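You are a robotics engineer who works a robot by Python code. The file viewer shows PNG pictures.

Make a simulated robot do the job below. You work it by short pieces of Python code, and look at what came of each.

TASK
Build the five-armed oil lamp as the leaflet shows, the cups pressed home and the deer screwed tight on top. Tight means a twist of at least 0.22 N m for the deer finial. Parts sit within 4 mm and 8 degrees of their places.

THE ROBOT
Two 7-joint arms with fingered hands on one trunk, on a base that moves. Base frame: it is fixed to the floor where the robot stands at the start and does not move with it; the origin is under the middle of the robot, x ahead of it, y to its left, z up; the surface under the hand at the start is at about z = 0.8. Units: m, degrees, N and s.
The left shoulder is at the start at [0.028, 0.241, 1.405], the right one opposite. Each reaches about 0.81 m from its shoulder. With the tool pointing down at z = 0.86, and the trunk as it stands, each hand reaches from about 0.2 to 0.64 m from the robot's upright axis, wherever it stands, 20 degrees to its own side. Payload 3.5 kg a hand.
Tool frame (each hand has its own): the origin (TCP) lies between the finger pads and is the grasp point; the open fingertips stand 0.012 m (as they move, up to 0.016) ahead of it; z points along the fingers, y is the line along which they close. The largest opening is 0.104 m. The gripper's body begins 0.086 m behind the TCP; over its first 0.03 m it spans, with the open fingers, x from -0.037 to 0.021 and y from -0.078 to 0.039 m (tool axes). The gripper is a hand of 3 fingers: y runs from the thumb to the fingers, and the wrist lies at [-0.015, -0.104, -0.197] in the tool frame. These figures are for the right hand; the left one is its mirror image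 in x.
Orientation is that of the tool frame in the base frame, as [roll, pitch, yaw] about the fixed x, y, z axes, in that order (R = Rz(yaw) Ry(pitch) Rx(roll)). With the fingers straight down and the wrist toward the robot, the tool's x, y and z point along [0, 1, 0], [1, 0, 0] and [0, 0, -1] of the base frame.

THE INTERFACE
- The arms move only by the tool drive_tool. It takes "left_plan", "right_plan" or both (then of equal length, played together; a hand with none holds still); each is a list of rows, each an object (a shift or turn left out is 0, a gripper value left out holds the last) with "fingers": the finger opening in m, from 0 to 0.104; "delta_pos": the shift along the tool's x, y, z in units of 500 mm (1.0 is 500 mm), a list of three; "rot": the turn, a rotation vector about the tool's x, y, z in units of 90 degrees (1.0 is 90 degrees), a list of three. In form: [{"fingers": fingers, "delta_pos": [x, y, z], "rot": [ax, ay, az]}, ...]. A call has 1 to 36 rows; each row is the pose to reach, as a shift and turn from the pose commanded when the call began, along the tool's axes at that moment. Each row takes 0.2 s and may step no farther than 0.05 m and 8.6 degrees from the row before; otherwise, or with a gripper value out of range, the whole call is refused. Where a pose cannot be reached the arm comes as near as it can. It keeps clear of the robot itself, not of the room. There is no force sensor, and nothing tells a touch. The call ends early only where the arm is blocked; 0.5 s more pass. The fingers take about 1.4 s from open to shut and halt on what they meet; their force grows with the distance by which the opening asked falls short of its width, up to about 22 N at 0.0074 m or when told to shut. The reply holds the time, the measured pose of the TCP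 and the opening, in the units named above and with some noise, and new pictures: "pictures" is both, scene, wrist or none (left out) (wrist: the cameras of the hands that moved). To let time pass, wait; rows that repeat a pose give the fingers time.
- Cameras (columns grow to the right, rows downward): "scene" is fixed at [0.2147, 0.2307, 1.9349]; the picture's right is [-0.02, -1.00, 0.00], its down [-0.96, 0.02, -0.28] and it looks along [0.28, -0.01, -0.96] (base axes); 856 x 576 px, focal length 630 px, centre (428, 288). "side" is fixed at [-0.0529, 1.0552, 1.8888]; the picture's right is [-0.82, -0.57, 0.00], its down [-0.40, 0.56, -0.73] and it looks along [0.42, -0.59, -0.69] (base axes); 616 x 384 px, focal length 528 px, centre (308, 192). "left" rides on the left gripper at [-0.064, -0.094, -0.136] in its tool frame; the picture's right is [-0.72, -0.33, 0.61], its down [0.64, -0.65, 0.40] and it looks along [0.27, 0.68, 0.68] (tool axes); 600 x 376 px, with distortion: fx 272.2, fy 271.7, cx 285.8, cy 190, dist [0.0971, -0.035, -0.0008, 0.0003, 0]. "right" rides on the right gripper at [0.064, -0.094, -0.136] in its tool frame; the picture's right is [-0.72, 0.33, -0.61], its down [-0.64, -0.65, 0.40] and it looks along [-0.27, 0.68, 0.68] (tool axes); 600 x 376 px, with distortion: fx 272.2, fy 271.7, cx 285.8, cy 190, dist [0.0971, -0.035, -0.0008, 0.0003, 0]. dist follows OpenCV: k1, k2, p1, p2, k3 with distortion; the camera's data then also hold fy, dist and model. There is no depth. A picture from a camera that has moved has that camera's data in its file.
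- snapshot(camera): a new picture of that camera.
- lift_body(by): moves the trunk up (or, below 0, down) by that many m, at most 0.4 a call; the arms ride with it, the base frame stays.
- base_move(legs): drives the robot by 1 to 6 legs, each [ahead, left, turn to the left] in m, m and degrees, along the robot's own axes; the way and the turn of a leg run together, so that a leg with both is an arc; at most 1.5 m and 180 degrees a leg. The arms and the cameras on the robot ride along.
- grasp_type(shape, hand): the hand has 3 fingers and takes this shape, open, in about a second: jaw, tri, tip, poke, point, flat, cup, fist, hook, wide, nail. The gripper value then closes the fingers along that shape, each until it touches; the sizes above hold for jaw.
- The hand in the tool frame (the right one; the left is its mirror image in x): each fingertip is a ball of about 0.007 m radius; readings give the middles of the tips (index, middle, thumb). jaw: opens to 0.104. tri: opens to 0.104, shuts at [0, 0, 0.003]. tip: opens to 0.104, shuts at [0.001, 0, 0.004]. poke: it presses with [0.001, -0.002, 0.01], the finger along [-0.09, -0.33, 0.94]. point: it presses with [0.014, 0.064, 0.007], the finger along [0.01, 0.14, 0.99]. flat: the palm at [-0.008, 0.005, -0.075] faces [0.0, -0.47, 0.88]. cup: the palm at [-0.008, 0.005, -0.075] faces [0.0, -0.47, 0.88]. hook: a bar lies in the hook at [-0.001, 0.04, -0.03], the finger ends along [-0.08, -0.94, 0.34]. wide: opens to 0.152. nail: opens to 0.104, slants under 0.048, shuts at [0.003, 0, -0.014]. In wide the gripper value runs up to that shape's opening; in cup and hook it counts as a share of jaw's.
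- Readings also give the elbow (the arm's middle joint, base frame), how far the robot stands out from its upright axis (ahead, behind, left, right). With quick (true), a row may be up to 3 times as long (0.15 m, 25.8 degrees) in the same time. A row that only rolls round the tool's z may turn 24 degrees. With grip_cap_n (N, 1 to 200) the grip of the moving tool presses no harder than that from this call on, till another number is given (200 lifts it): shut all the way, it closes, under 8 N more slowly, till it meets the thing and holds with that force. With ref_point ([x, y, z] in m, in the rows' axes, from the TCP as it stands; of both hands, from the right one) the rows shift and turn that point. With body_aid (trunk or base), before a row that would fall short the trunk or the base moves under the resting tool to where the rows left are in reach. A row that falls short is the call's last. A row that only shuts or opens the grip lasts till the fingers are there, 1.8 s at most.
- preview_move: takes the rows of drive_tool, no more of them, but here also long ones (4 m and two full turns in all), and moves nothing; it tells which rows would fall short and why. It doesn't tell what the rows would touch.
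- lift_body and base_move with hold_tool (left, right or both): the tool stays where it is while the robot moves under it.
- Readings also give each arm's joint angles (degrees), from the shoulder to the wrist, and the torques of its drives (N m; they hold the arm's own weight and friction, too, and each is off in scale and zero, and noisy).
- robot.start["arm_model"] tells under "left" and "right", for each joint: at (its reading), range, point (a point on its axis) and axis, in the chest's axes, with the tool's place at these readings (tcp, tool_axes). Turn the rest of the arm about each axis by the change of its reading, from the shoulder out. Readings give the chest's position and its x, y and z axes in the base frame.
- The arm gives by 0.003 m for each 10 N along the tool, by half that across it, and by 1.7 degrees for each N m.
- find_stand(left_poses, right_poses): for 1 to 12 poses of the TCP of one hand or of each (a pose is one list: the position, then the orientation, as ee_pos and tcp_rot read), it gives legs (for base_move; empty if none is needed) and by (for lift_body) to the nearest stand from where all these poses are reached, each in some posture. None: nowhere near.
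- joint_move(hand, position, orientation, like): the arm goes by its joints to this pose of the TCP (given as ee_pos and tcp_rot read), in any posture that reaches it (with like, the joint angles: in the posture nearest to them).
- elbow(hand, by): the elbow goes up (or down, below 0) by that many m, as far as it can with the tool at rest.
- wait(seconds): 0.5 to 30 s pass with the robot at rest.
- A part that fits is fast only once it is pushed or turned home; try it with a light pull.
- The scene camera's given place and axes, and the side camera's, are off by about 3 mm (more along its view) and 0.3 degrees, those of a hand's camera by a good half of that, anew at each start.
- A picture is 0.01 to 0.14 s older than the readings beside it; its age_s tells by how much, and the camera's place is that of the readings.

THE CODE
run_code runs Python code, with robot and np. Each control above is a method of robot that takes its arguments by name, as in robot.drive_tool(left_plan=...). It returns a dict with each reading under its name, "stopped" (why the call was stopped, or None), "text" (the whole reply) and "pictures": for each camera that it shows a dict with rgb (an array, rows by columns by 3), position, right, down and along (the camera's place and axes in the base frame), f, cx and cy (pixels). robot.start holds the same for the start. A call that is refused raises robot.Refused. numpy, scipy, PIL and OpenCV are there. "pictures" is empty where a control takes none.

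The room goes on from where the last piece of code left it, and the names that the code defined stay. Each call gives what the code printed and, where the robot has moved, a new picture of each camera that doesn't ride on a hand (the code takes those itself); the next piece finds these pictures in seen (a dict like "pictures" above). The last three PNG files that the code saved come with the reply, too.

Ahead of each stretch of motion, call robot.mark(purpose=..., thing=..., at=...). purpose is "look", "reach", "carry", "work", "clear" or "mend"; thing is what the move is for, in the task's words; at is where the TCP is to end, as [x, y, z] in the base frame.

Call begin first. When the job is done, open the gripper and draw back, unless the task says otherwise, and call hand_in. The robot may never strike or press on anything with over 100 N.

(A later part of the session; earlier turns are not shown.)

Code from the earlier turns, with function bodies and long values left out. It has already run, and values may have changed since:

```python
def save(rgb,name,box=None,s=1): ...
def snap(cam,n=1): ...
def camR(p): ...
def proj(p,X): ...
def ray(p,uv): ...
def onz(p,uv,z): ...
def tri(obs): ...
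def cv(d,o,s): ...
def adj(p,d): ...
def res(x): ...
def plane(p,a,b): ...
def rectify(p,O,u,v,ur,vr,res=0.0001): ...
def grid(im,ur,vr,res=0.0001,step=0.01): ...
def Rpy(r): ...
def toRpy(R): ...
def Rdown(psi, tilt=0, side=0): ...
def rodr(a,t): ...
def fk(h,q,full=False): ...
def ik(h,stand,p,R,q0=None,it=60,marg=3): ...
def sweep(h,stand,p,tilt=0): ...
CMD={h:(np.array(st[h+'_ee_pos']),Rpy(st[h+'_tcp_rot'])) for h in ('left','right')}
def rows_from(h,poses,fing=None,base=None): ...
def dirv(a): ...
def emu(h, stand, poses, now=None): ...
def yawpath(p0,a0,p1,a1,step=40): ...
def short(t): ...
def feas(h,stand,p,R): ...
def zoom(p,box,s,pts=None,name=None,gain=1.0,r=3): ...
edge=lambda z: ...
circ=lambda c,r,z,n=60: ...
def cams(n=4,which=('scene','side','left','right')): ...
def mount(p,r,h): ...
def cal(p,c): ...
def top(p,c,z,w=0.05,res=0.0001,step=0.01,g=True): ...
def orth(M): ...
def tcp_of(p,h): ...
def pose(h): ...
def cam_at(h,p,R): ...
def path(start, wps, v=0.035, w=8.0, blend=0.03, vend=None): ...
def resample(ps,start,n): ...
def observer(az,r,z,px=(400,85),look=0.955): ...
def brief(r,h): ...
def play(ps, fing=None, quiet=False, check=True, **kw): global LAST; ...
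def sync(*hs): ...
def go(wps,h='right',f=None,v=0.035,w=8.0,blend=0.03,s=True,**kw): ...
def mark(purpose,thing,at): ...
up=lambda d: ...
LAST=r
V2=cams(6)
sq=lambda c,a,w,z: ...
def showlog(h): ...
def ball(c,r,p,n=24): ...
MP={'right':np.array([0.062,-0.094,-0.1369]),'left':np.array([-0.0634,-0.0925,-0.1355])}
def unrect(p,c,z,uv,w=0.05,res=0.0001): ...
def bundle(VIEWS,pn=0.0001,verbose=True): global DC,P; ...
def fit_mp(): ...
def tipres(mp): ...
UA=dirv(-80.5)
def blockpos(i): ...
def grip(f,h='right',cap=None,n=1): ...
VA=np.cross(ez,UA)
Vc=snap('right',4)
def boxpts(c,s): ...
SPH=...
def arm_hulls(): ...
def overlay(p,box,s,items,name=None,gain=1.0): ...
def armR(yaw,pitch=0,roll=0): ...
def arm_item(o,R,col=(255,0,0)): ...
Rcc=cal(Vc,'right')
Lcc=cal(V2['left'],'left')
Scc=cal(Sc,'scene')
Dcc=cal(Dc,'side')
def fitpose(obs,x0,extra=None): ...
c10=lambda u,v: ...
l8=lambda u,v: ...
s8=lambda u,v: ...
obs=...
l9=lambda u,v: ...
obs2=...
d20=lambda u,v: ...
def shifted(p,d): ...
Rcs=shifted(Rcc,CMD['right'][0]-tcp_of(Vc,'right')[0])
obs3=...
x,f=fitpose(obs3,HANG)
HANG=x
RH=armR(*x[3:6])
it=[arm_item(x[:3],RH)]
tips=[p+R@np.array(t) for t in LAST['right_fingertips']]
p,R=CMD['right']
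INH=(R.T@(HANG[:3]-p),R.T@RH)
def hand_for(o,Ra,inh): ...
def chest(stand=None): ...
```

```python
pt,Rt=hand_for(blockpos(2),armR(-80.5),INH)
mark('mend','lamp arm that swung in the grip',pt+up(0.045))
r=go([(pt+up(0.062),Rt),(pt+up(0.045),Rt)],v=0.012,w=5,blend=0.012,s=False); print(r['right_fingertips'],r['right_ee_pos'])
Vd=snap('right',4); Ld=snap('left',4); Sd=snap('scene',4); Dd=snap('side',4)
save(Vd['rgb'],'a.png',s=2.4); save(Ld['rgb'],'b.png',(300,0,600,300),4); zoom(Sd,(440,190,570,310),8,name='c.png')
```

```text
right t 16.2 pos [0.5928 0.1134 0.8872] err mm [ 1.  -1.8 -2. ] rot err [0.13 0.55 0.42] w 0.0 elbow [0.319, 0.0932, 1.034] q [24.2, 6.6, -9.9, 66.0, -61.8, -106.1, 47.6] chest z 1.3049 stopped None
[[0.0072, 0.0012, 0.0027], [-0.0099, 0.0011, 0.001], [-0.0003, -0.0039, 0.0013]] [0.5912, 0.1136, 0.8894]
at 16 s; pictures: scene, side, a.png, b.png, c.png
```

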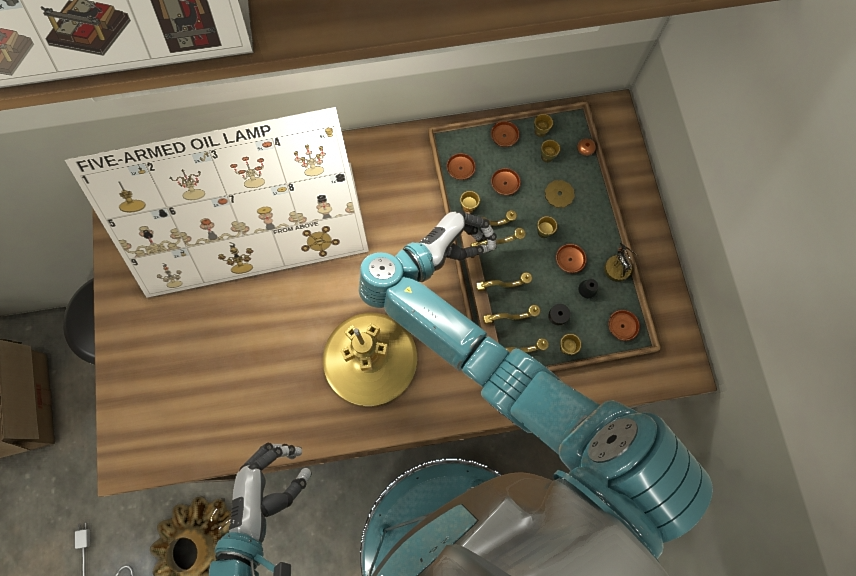

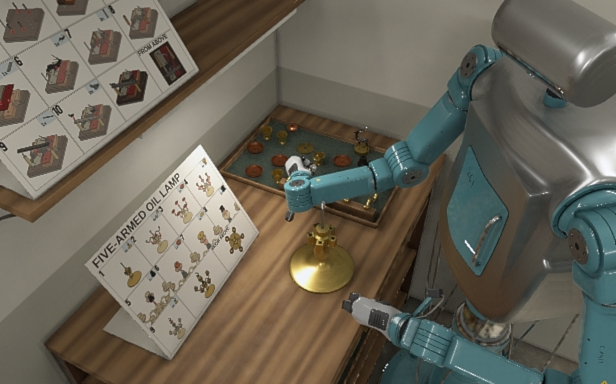

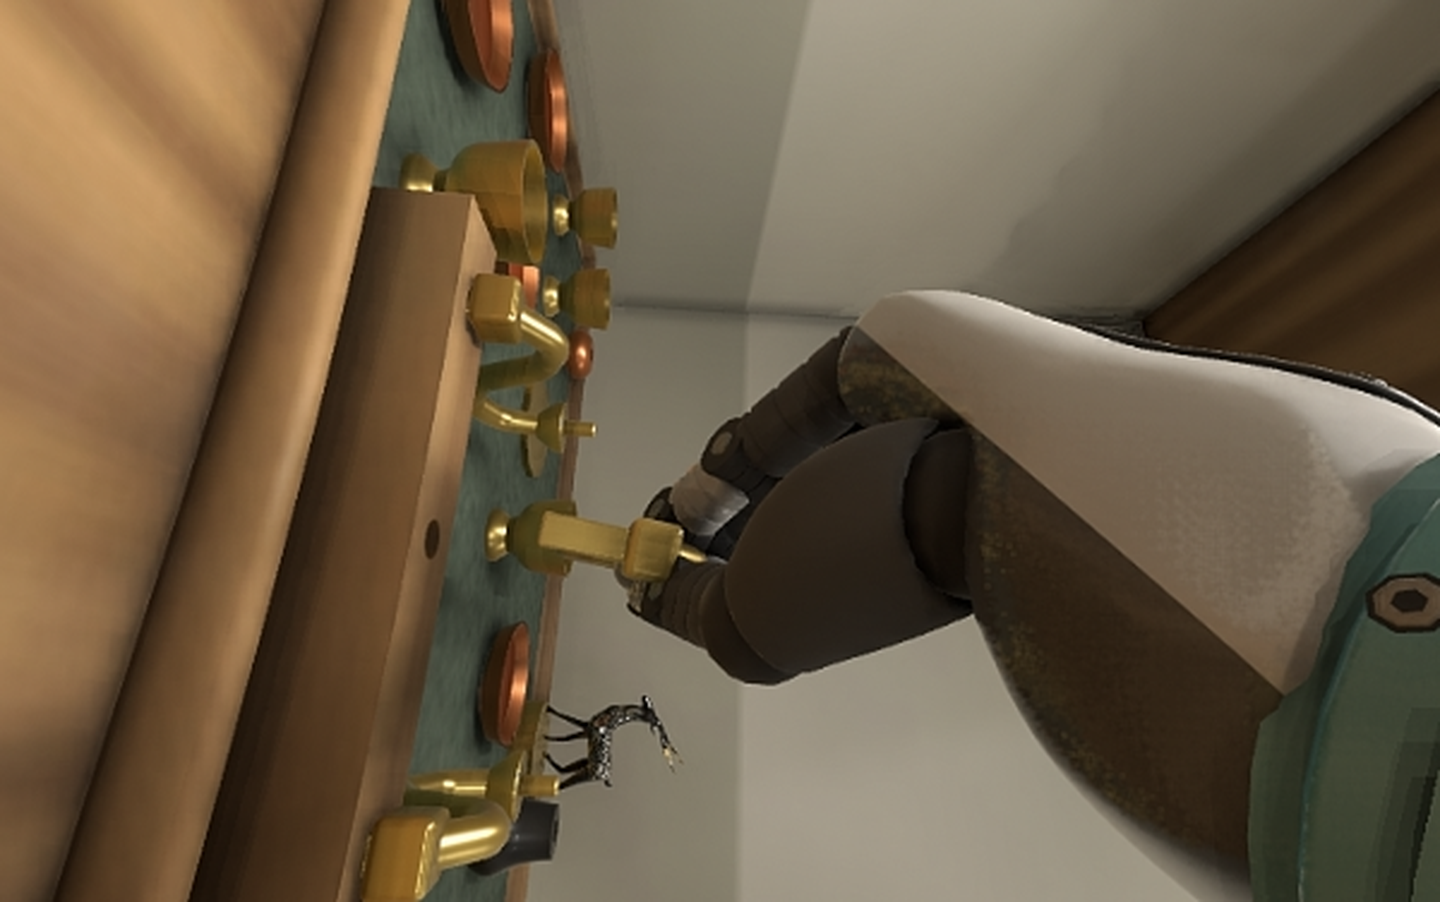

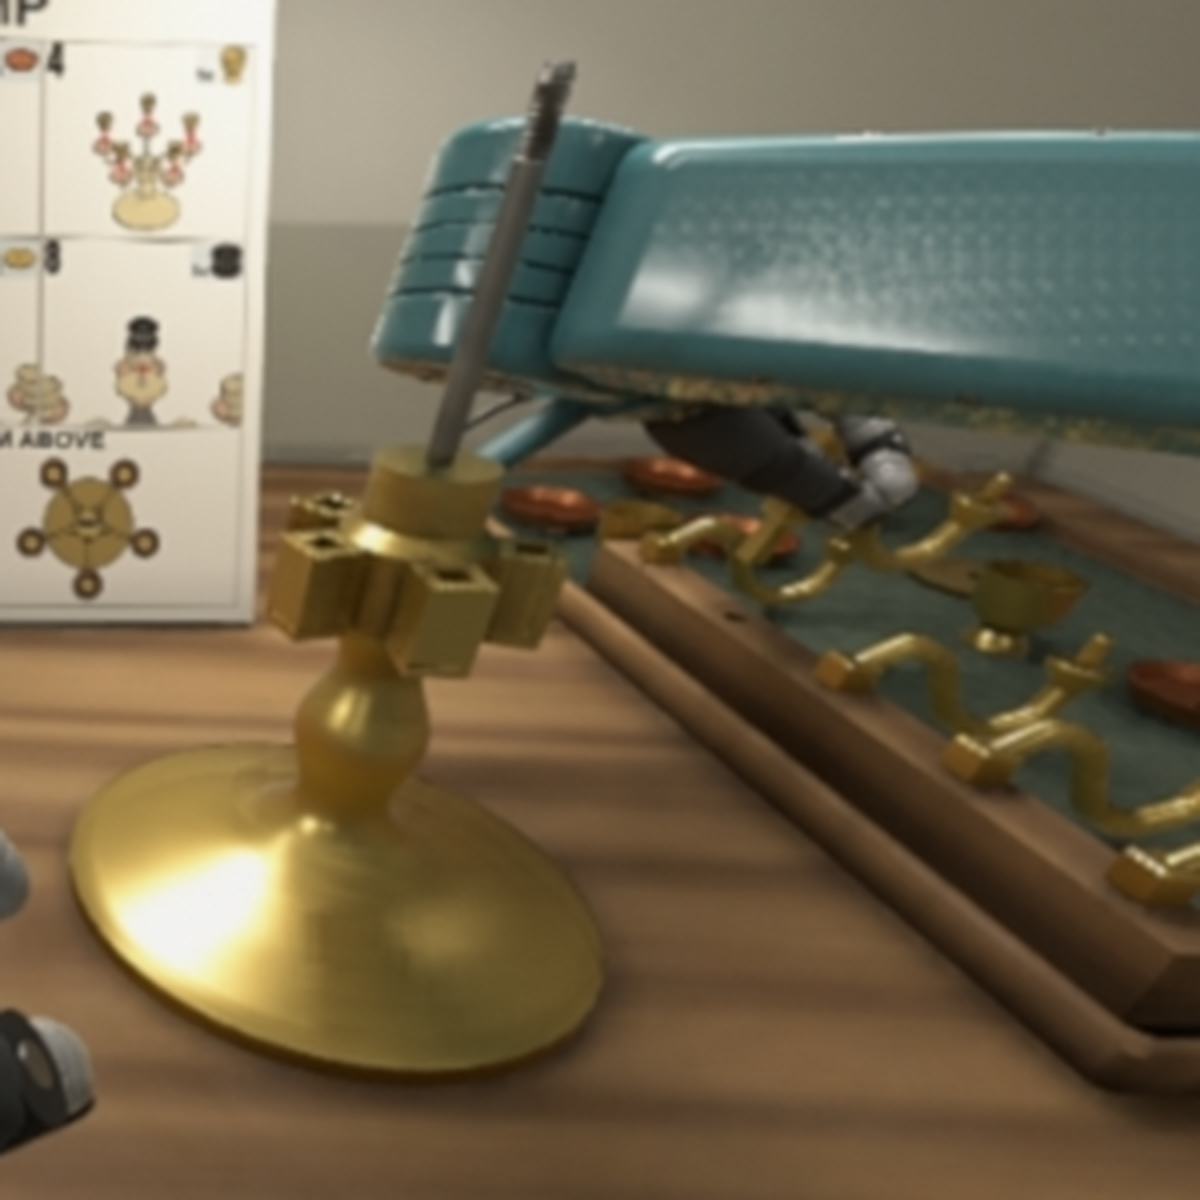

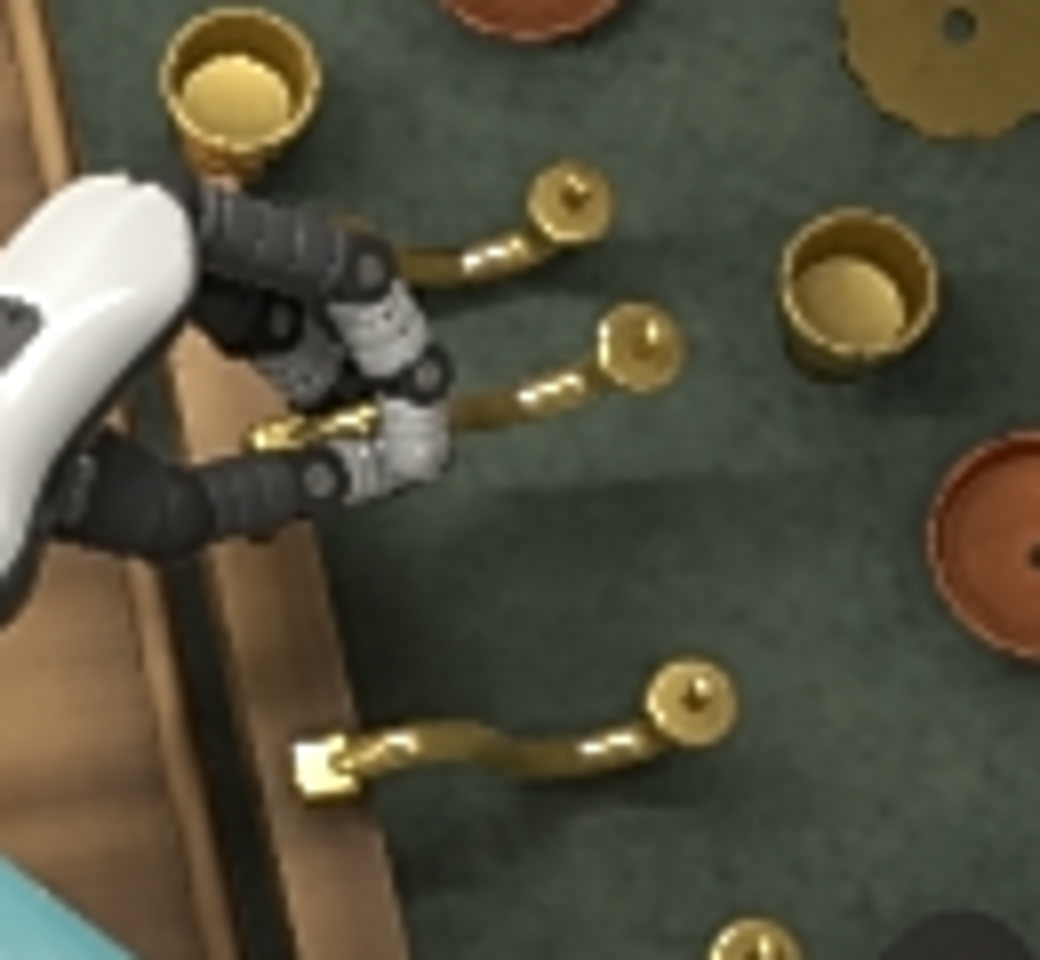

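```python
LOBS=cal(V2['left'],'left')
def obsv(p): q=dict(LOBS); q['rgb']=p['rgb']; return q
Rd=cal(Vd,'right'); Ldc=obsv(Ld); Sdc=cal(Sd,'scene')
p,R=tcp_of(Vd,'right'); it=[arm_item(p+R@INH[0],R@INH[1])]+[arm_item(blockpos(i),armR(-80.5),(0,255,255)) for i in (1,3)]+[((0,255,0),[circ(blockpos(2),.0045,.8336)],1)]
overlay(Rd,(165,100,305,376),5,it,'a.png',1.3); zoom(Rd,(170,195,305,260),10,name='b.png',gain=1.3); overlay(Ldc,(470,105,570,180),13,it[1:],'c.png',1.3)
```

```text
at 16 s; pictures: a.png, b.png, c.png
```

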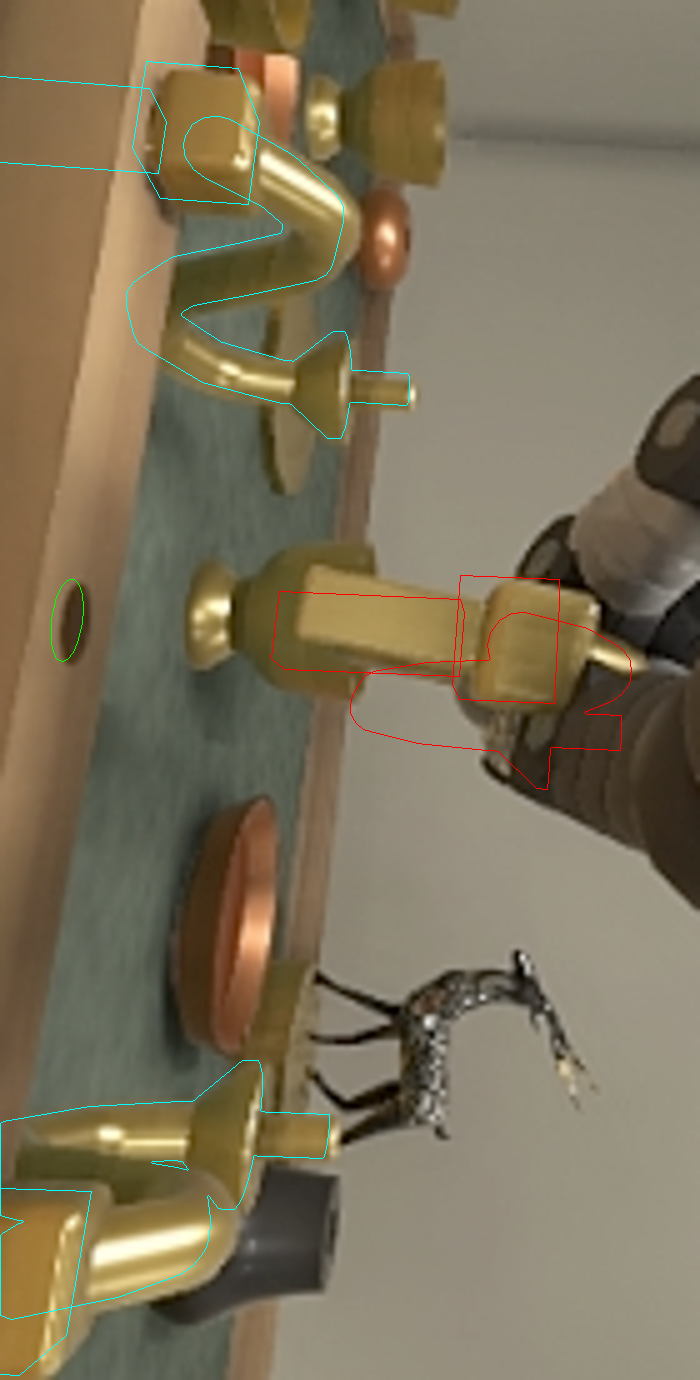

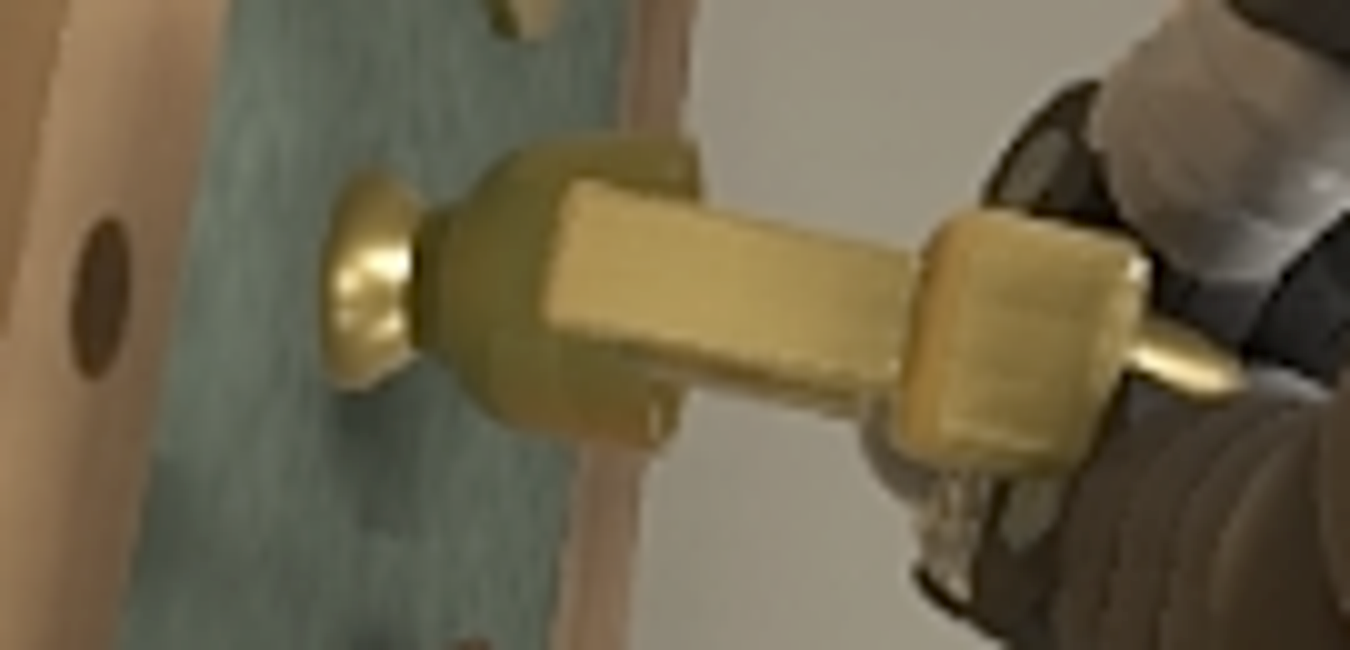

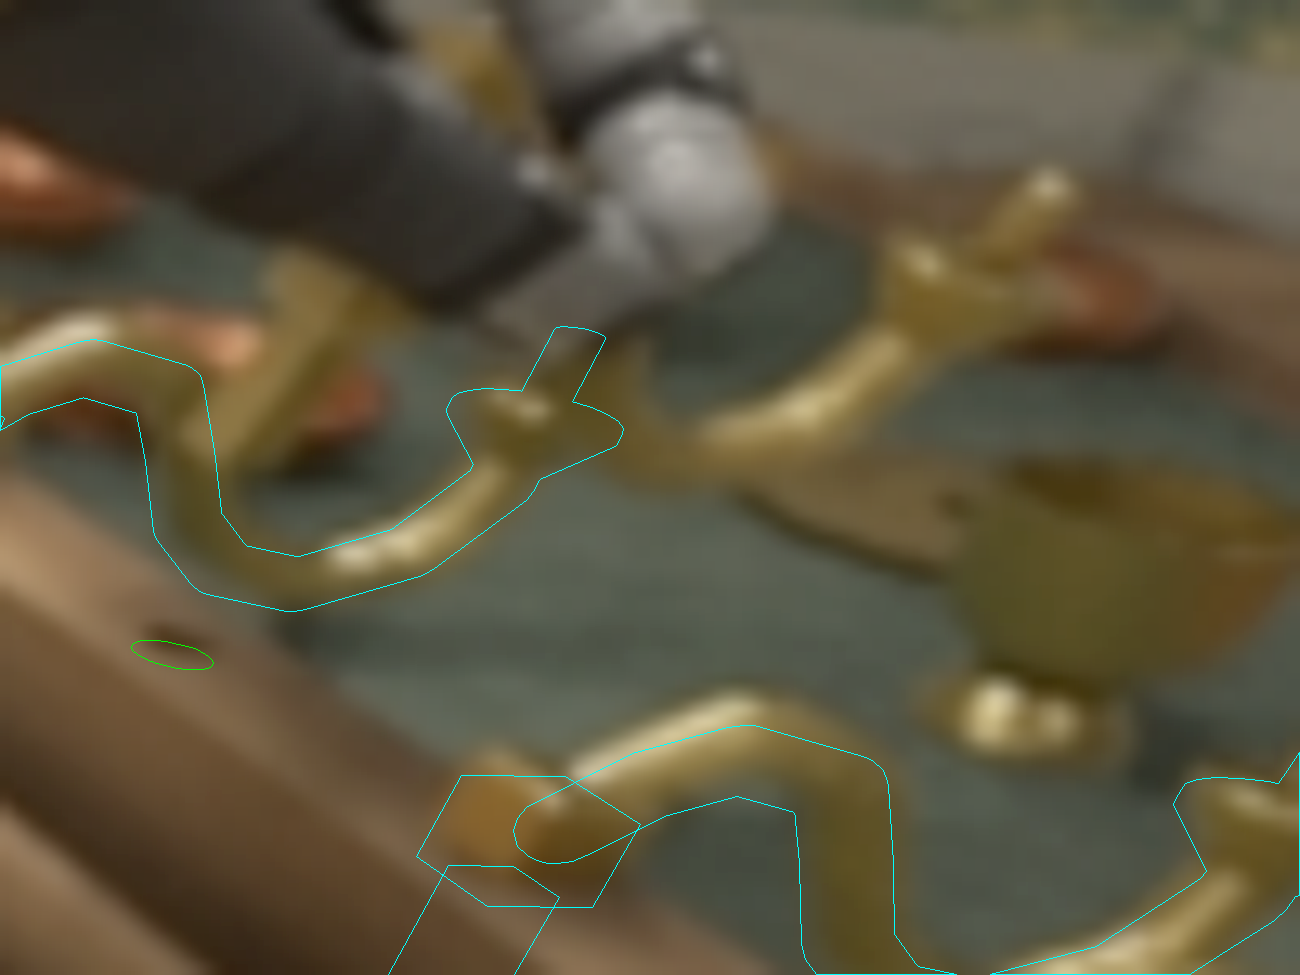

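```python
TW=0.0078
b10=lambda u,v:np.array((170+u/10,195+v/10)); l13=lambda u,v:np.array((470+u/13,105+v/13)); s8b=lambda u,v:np.array((440+u/8,190+v/8))
Hh,f=tri([(Rcs,np.array((170+204/6,170+494/6))),(Ldc,l13(176,643)),(Scc,s8(260,688)),(Rd,b10(102,298)),(Dcc,d20(440,878))]); print(Hh,f.round(1))
Hrel,f=tri([(Ldc,l13(176,643)),(Rd,b10(102,298))]); print(Hrel,f.round(1))
w=TW/2
obs=[(Rd,(-w,w,-.031),b10(572,178),.4),(Rd,(-w,-w,-.031),b10(545,325),.4),(Rd,(-.006,.006,-.011),b10(950,203),1),(Rd,(-.006,-.006,-.011),b10(893,448),1),(Rd,(-.006,.006,0),b10(1152,250),.7),(Rd,(-.006,-.006,0),b10(1088,490),1),
 (Ldc,(0,0,-.031),l13(228,450),.4),(Ldc,(.086,0,-.0012),l13(965,280),.5),(Ldc,(.086,0,.011),l13(1050,187),.4),(Ldc,(.064,0,-.0285),l13(690,455),1.5),(Sdc,(.086,0,-.0012),s8b(640,347),.3),(Rd,(.019,0,.0055),b10(1175,375),1.5)]
x,f=fitpose(obs,np.r_[blockpos(2)+up(.045),-80.5,0,0]); print(x,f.round(1))
Ra_=armR(*x[3:6]); tip=x[:3]+Ra_@[0,0,-.031]; print('tip',tip,'rel hole',(tip-Hrel)@UA,(tip-Hrel)@VA)
it=[arm_item(x[:3],Ra_)]
overlay(Rd,(170,195,305,260),10,it,'a.png',1.3); overlay(Ldc,(470,105,570,180),13,it,'b.png',1.3); overlay(Sdc,(460,220,540,260),14,it,'c.png',1.3)
```

```text
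[0.5934 0.1359 0.8348] [-0.9  1.  -0.   0.3  0.2 -0.3  0.5 -0.8  0.1 -0.3]
[0.5927 0.1364 0.8349] [-0.1  0.4  0.1 -0. ]
[  0.5919   0.1357   0.8907 -72.9281   4.561    8.1774] [ 1.1  0.5 -1.1 -0.5 -0.1  1.   0.8 -1.3 -0.5  0.7  1.6 -1.4 -0.3  2.2  1.2 -0.4 -0.5  0.4 -1.   0.2 -0.3 -0.5  0.1  1.4]
tip [0.5954 0.1393 0.8601] rel hole -0.0025110507386898236 0.003085060196366655
at 16 s; pictures: a.png, b.png, c.png
```

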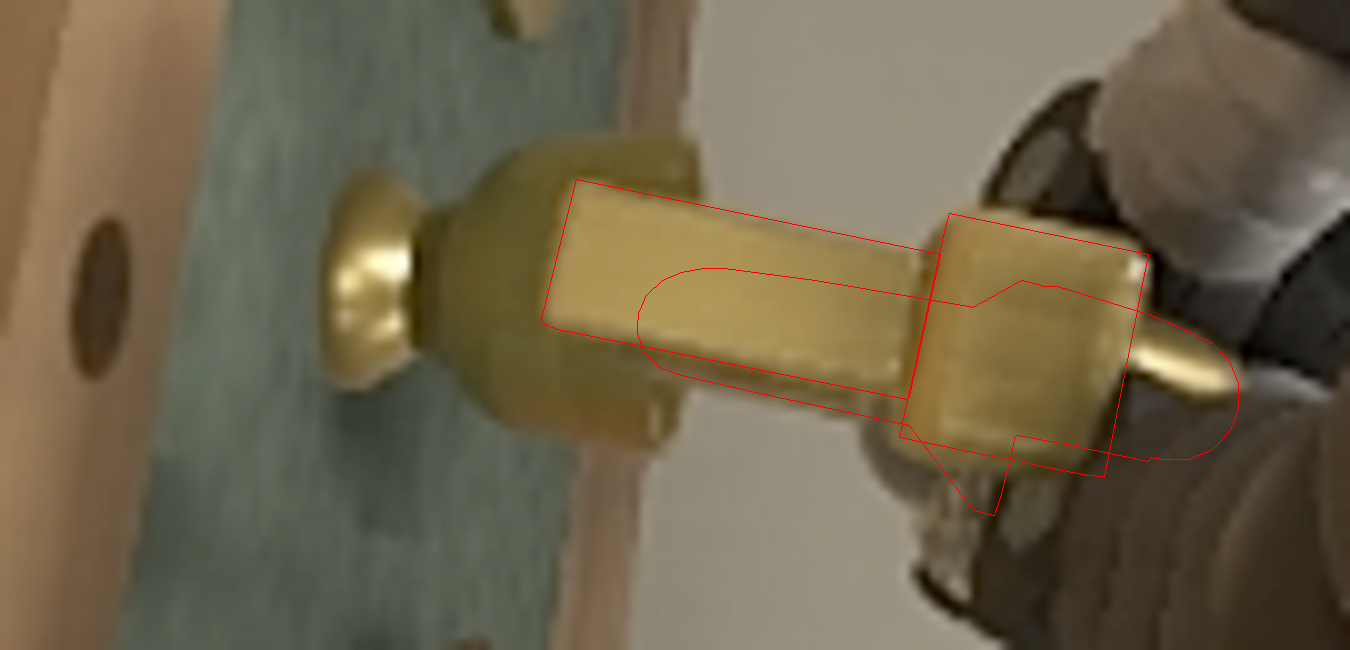

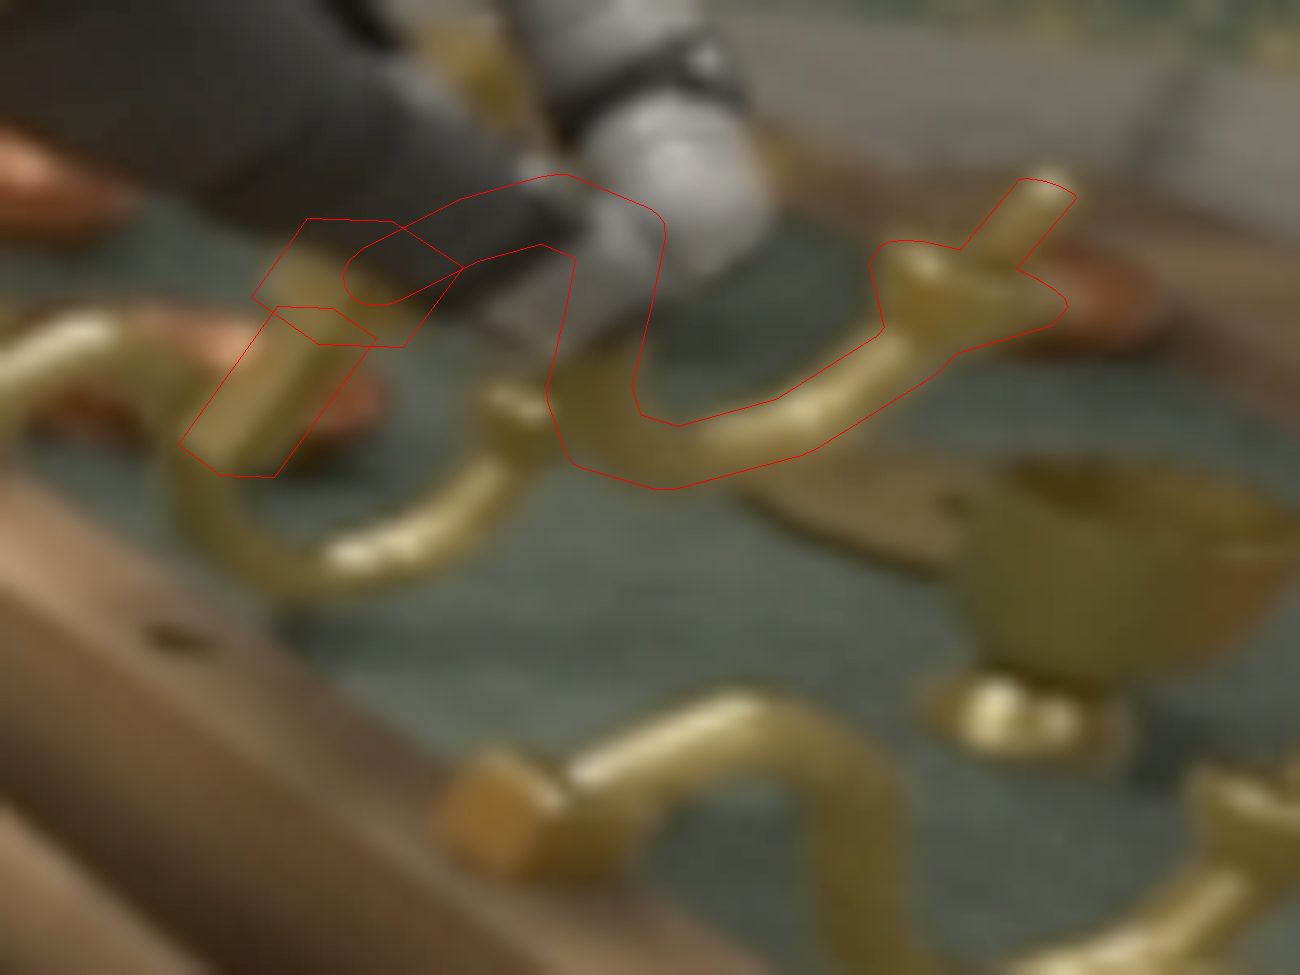

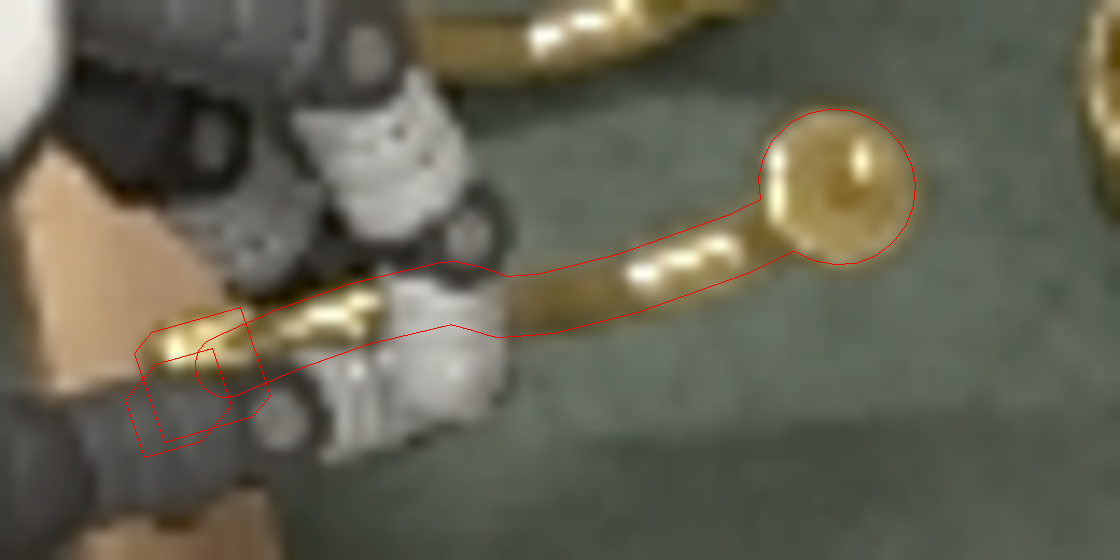

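```python
def move_part(o_now,R_now,o_new,R_new,h='right'):
    p,R=CMD[h]; dR=R_new@R_now.T; return o_new+dR@(p-o_now),dR@R
tg=move_part(x[:3],Ra_,Hrel+up(0.031+0.004),armR(-80.5))
fin=(tg[0]-up(0.02),tg[1]); print(tg[0],'cam',fin[0]+fin[1]@MP['right'],'wrist',fin[0]+fin[1]@[-0.015,-0.104,-0.197])
print(robot.preview_move(right_plan=rows_from('right',[tg,fin]))['text'])
mark('mend','lamp arm back into the rack',tg[0])
r=go([tg],v=0.006,w=3,blend=0.006,s=False); print(r['right_fingertips'],r['right_ee_pos'])
Ve=snap('right',4); Le=snap('left',4); Se=snap('scene',4)
Re=cal(Ve,'right'); Lec=obsv(Le); Sec=cal(Se,'scene')
zoom(Re,(200,195,305,260),12,name='a.png',gain=1.3); zoom(Lec,(470,115,560,175),14,name='b.png',gain=1.3); zoom(Sec,(460,220,540,270),14,name='c.png',gain=1.3)
```

```text
[0.5901 0.116  0.8708] cam [0.5614 0.2907 0.8407] wrist [0.5373 0.3174 0.9312]
every row is in reach
right fingertips at the last pose, as now bent (base frame): [[0.593, 0.115, 0.844], [0.587, 0.111, 0.859], [0.587, 0.116, 0.85]]
right t 17.8 pos [0.5888 0.1123 0.8677] err mm [-1.3 -3.7 -3.2] rot err [0.05 0.35 0.05] w 0.0 elbow [0.353, 0.1423, 1.0684] q [37.1, 3.6, -7.4, 37.9, -61.0, -106.9, 53.7] chest z 1.3049 stopped None
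[[0.0058, 0.0007, 0.0039], [-0.0099, 0.0011, 0.001], [-0.0003, -0.0039, 0.0013]] [0.5888, 0.116, 0.8705]
at 18 s; pictures: scene, side, a.png, b.png, c.png
```

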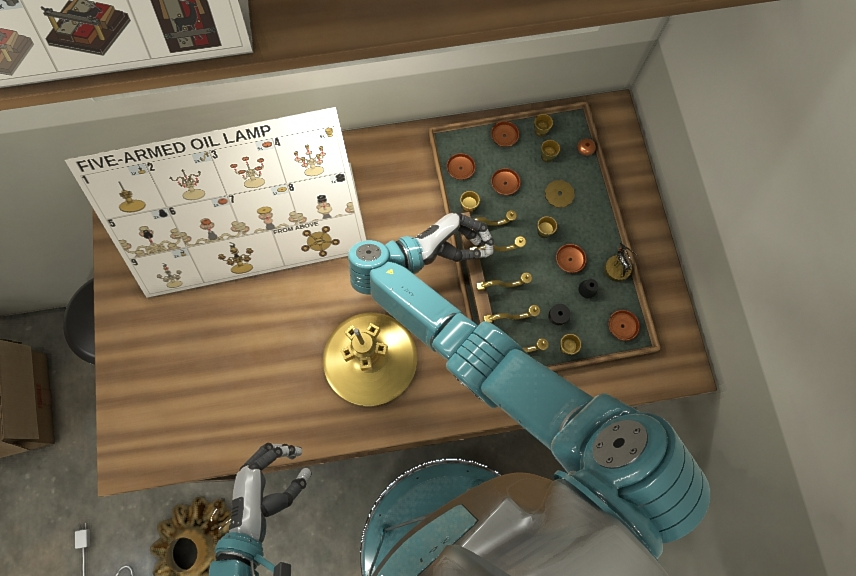

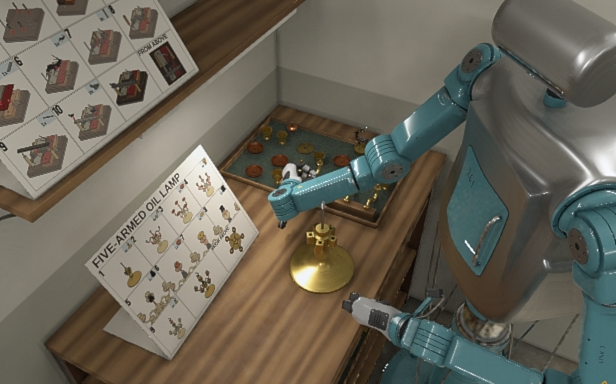

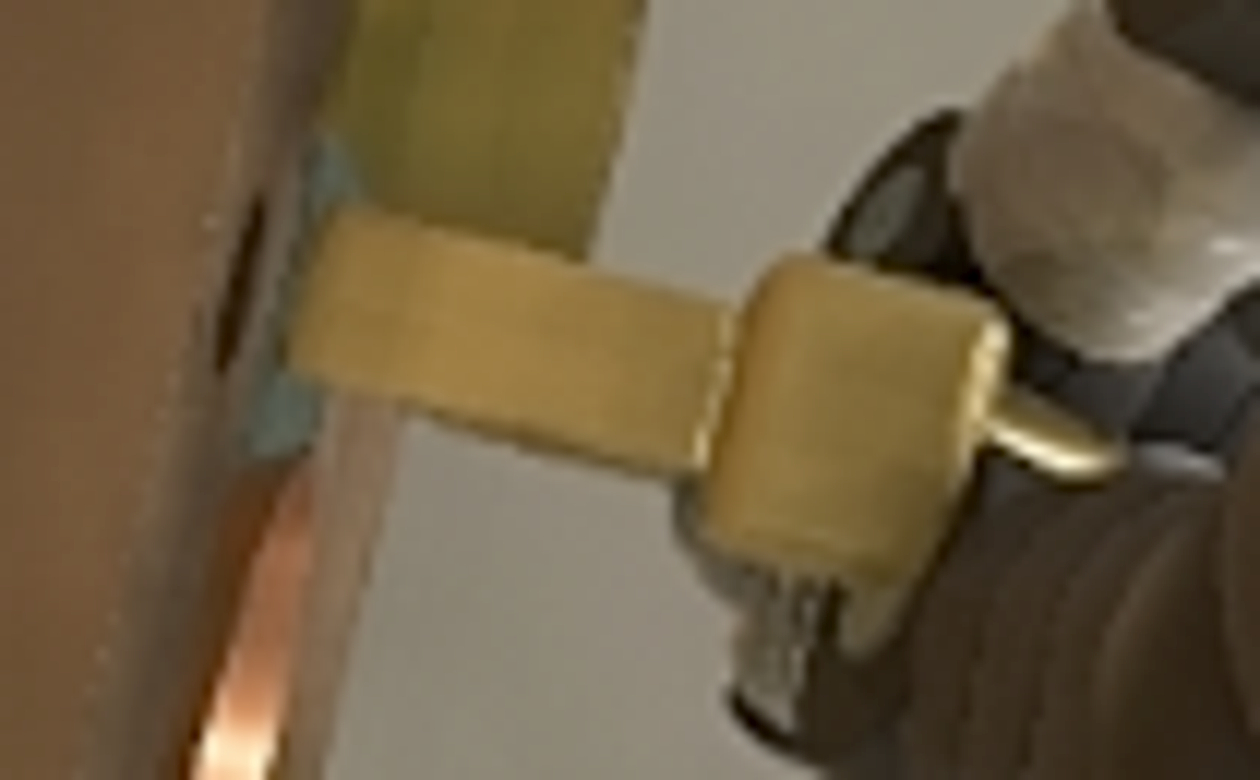

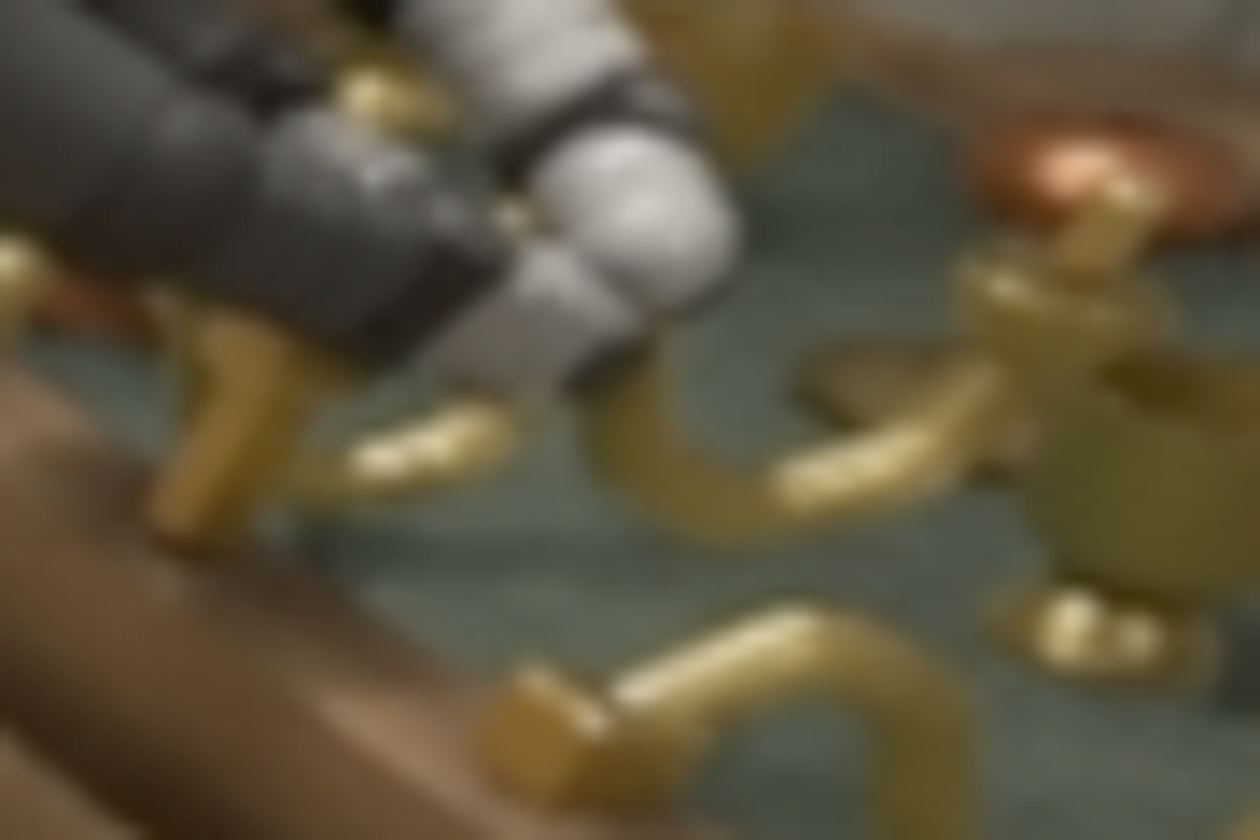

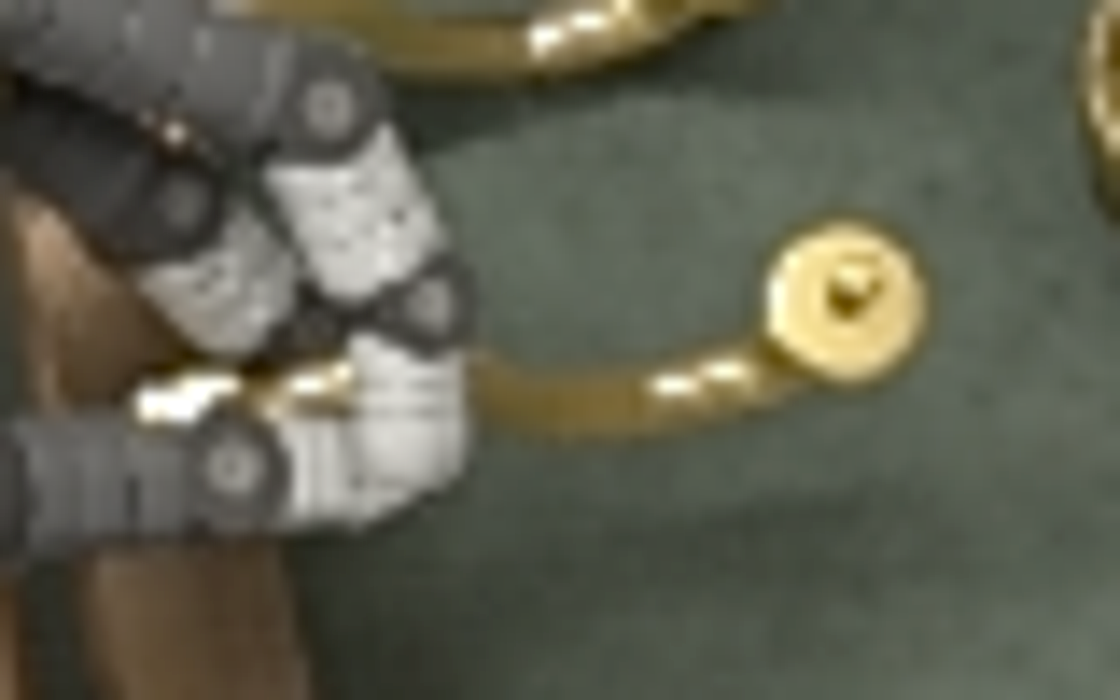

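```python
b12=lambda u,v:np.array((200+u/12,195+v/12)); l14=lambda u,v:np.array((470+u/14,115+v/14)); s14=lambda u,v:np.array((460+u/14,220+v/14))
# shift the right camera so that the hole falls where it is known to be
def pin(p,X,uv):
    v=ray(p,uv); d=(X-p['position']); return shifted(p,d-v*(d@v))
Re2=pin(shifted(Re,CMD['right'][0]-tcp_of(Ve,'right')[0]),Hrel,b12(240,285)); Lec2=pin(Lec,Hrel,l13(176,643))
print((Re2['position']-Re['position'])*1000)
obs=[(Re2,(-w,w,-.031),b12(335,203),.4),(Re2,(-w,-w,-.031),b12(292,372),.4),(Re2,(-.006,.006,-.011),b12(775,250),1),(Re2,(-.006,-.006,-.011),b12(700,540),1),(Re2,(-.006,.006,0),b12(1010,312),.7),(Re2,(-w,w,-.012),b12(735,303),.7),
 (Lec2,(0,0,-.031),l14(198,528),.4),(Lec2,(.086,0,-.0012),l14(1062,290),.5),(Lec2,(.086,0,.011),l14(1130,188),.4),(Sec,(.086,0,-.0012),s14(846,298),.3)]
x,f=fitpose(obs,np.r_[Hrel+up(.035),-80.5,0,0]); print(x,f.round(1))
Ra_=armR(*x[3:6]); tip=x[:3]+Ra_@[0,0,-.031]; print('tip',tip,'rel hole',(tip-Hrel)@UA*1000,(tip-Hrel)@VA*1000,(tip-Hrel)[2]*1000)
it=[arm_item(x[:3],Ra_),((0,255,0),[circ(Hrel,.0045,Hrel[2])],1)]
overlay(Re2,(200,195,305,260),12,it,'a.png',1.3); overlay(Lec2,(472,135,502,162),35,it,'b.png',1.5); zoom(Lec2,(472,135,502,162),35,name='c.png',gain=1.5)
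```

```text
[0.8066 3.8219 1.4315]
[  0.5918   0.1368   0.8696 -80.2445  -1.1759   2.2251] [ 0.1  0.2 -0.9 -0.1 -0.1  0.7  0.6 -1.7 -0.2  0.5  0.7 -0.1  0.6 -0.8  0.6 -0.3 -0.6  0.3 -0.3  0.1]
tip [0.5931 0.1364 0.8387] rel hole 0.008435284214323217 0.3546031335182843 3.775652058454537
at 18 s; pictures: a.png, b.png, c.png
```

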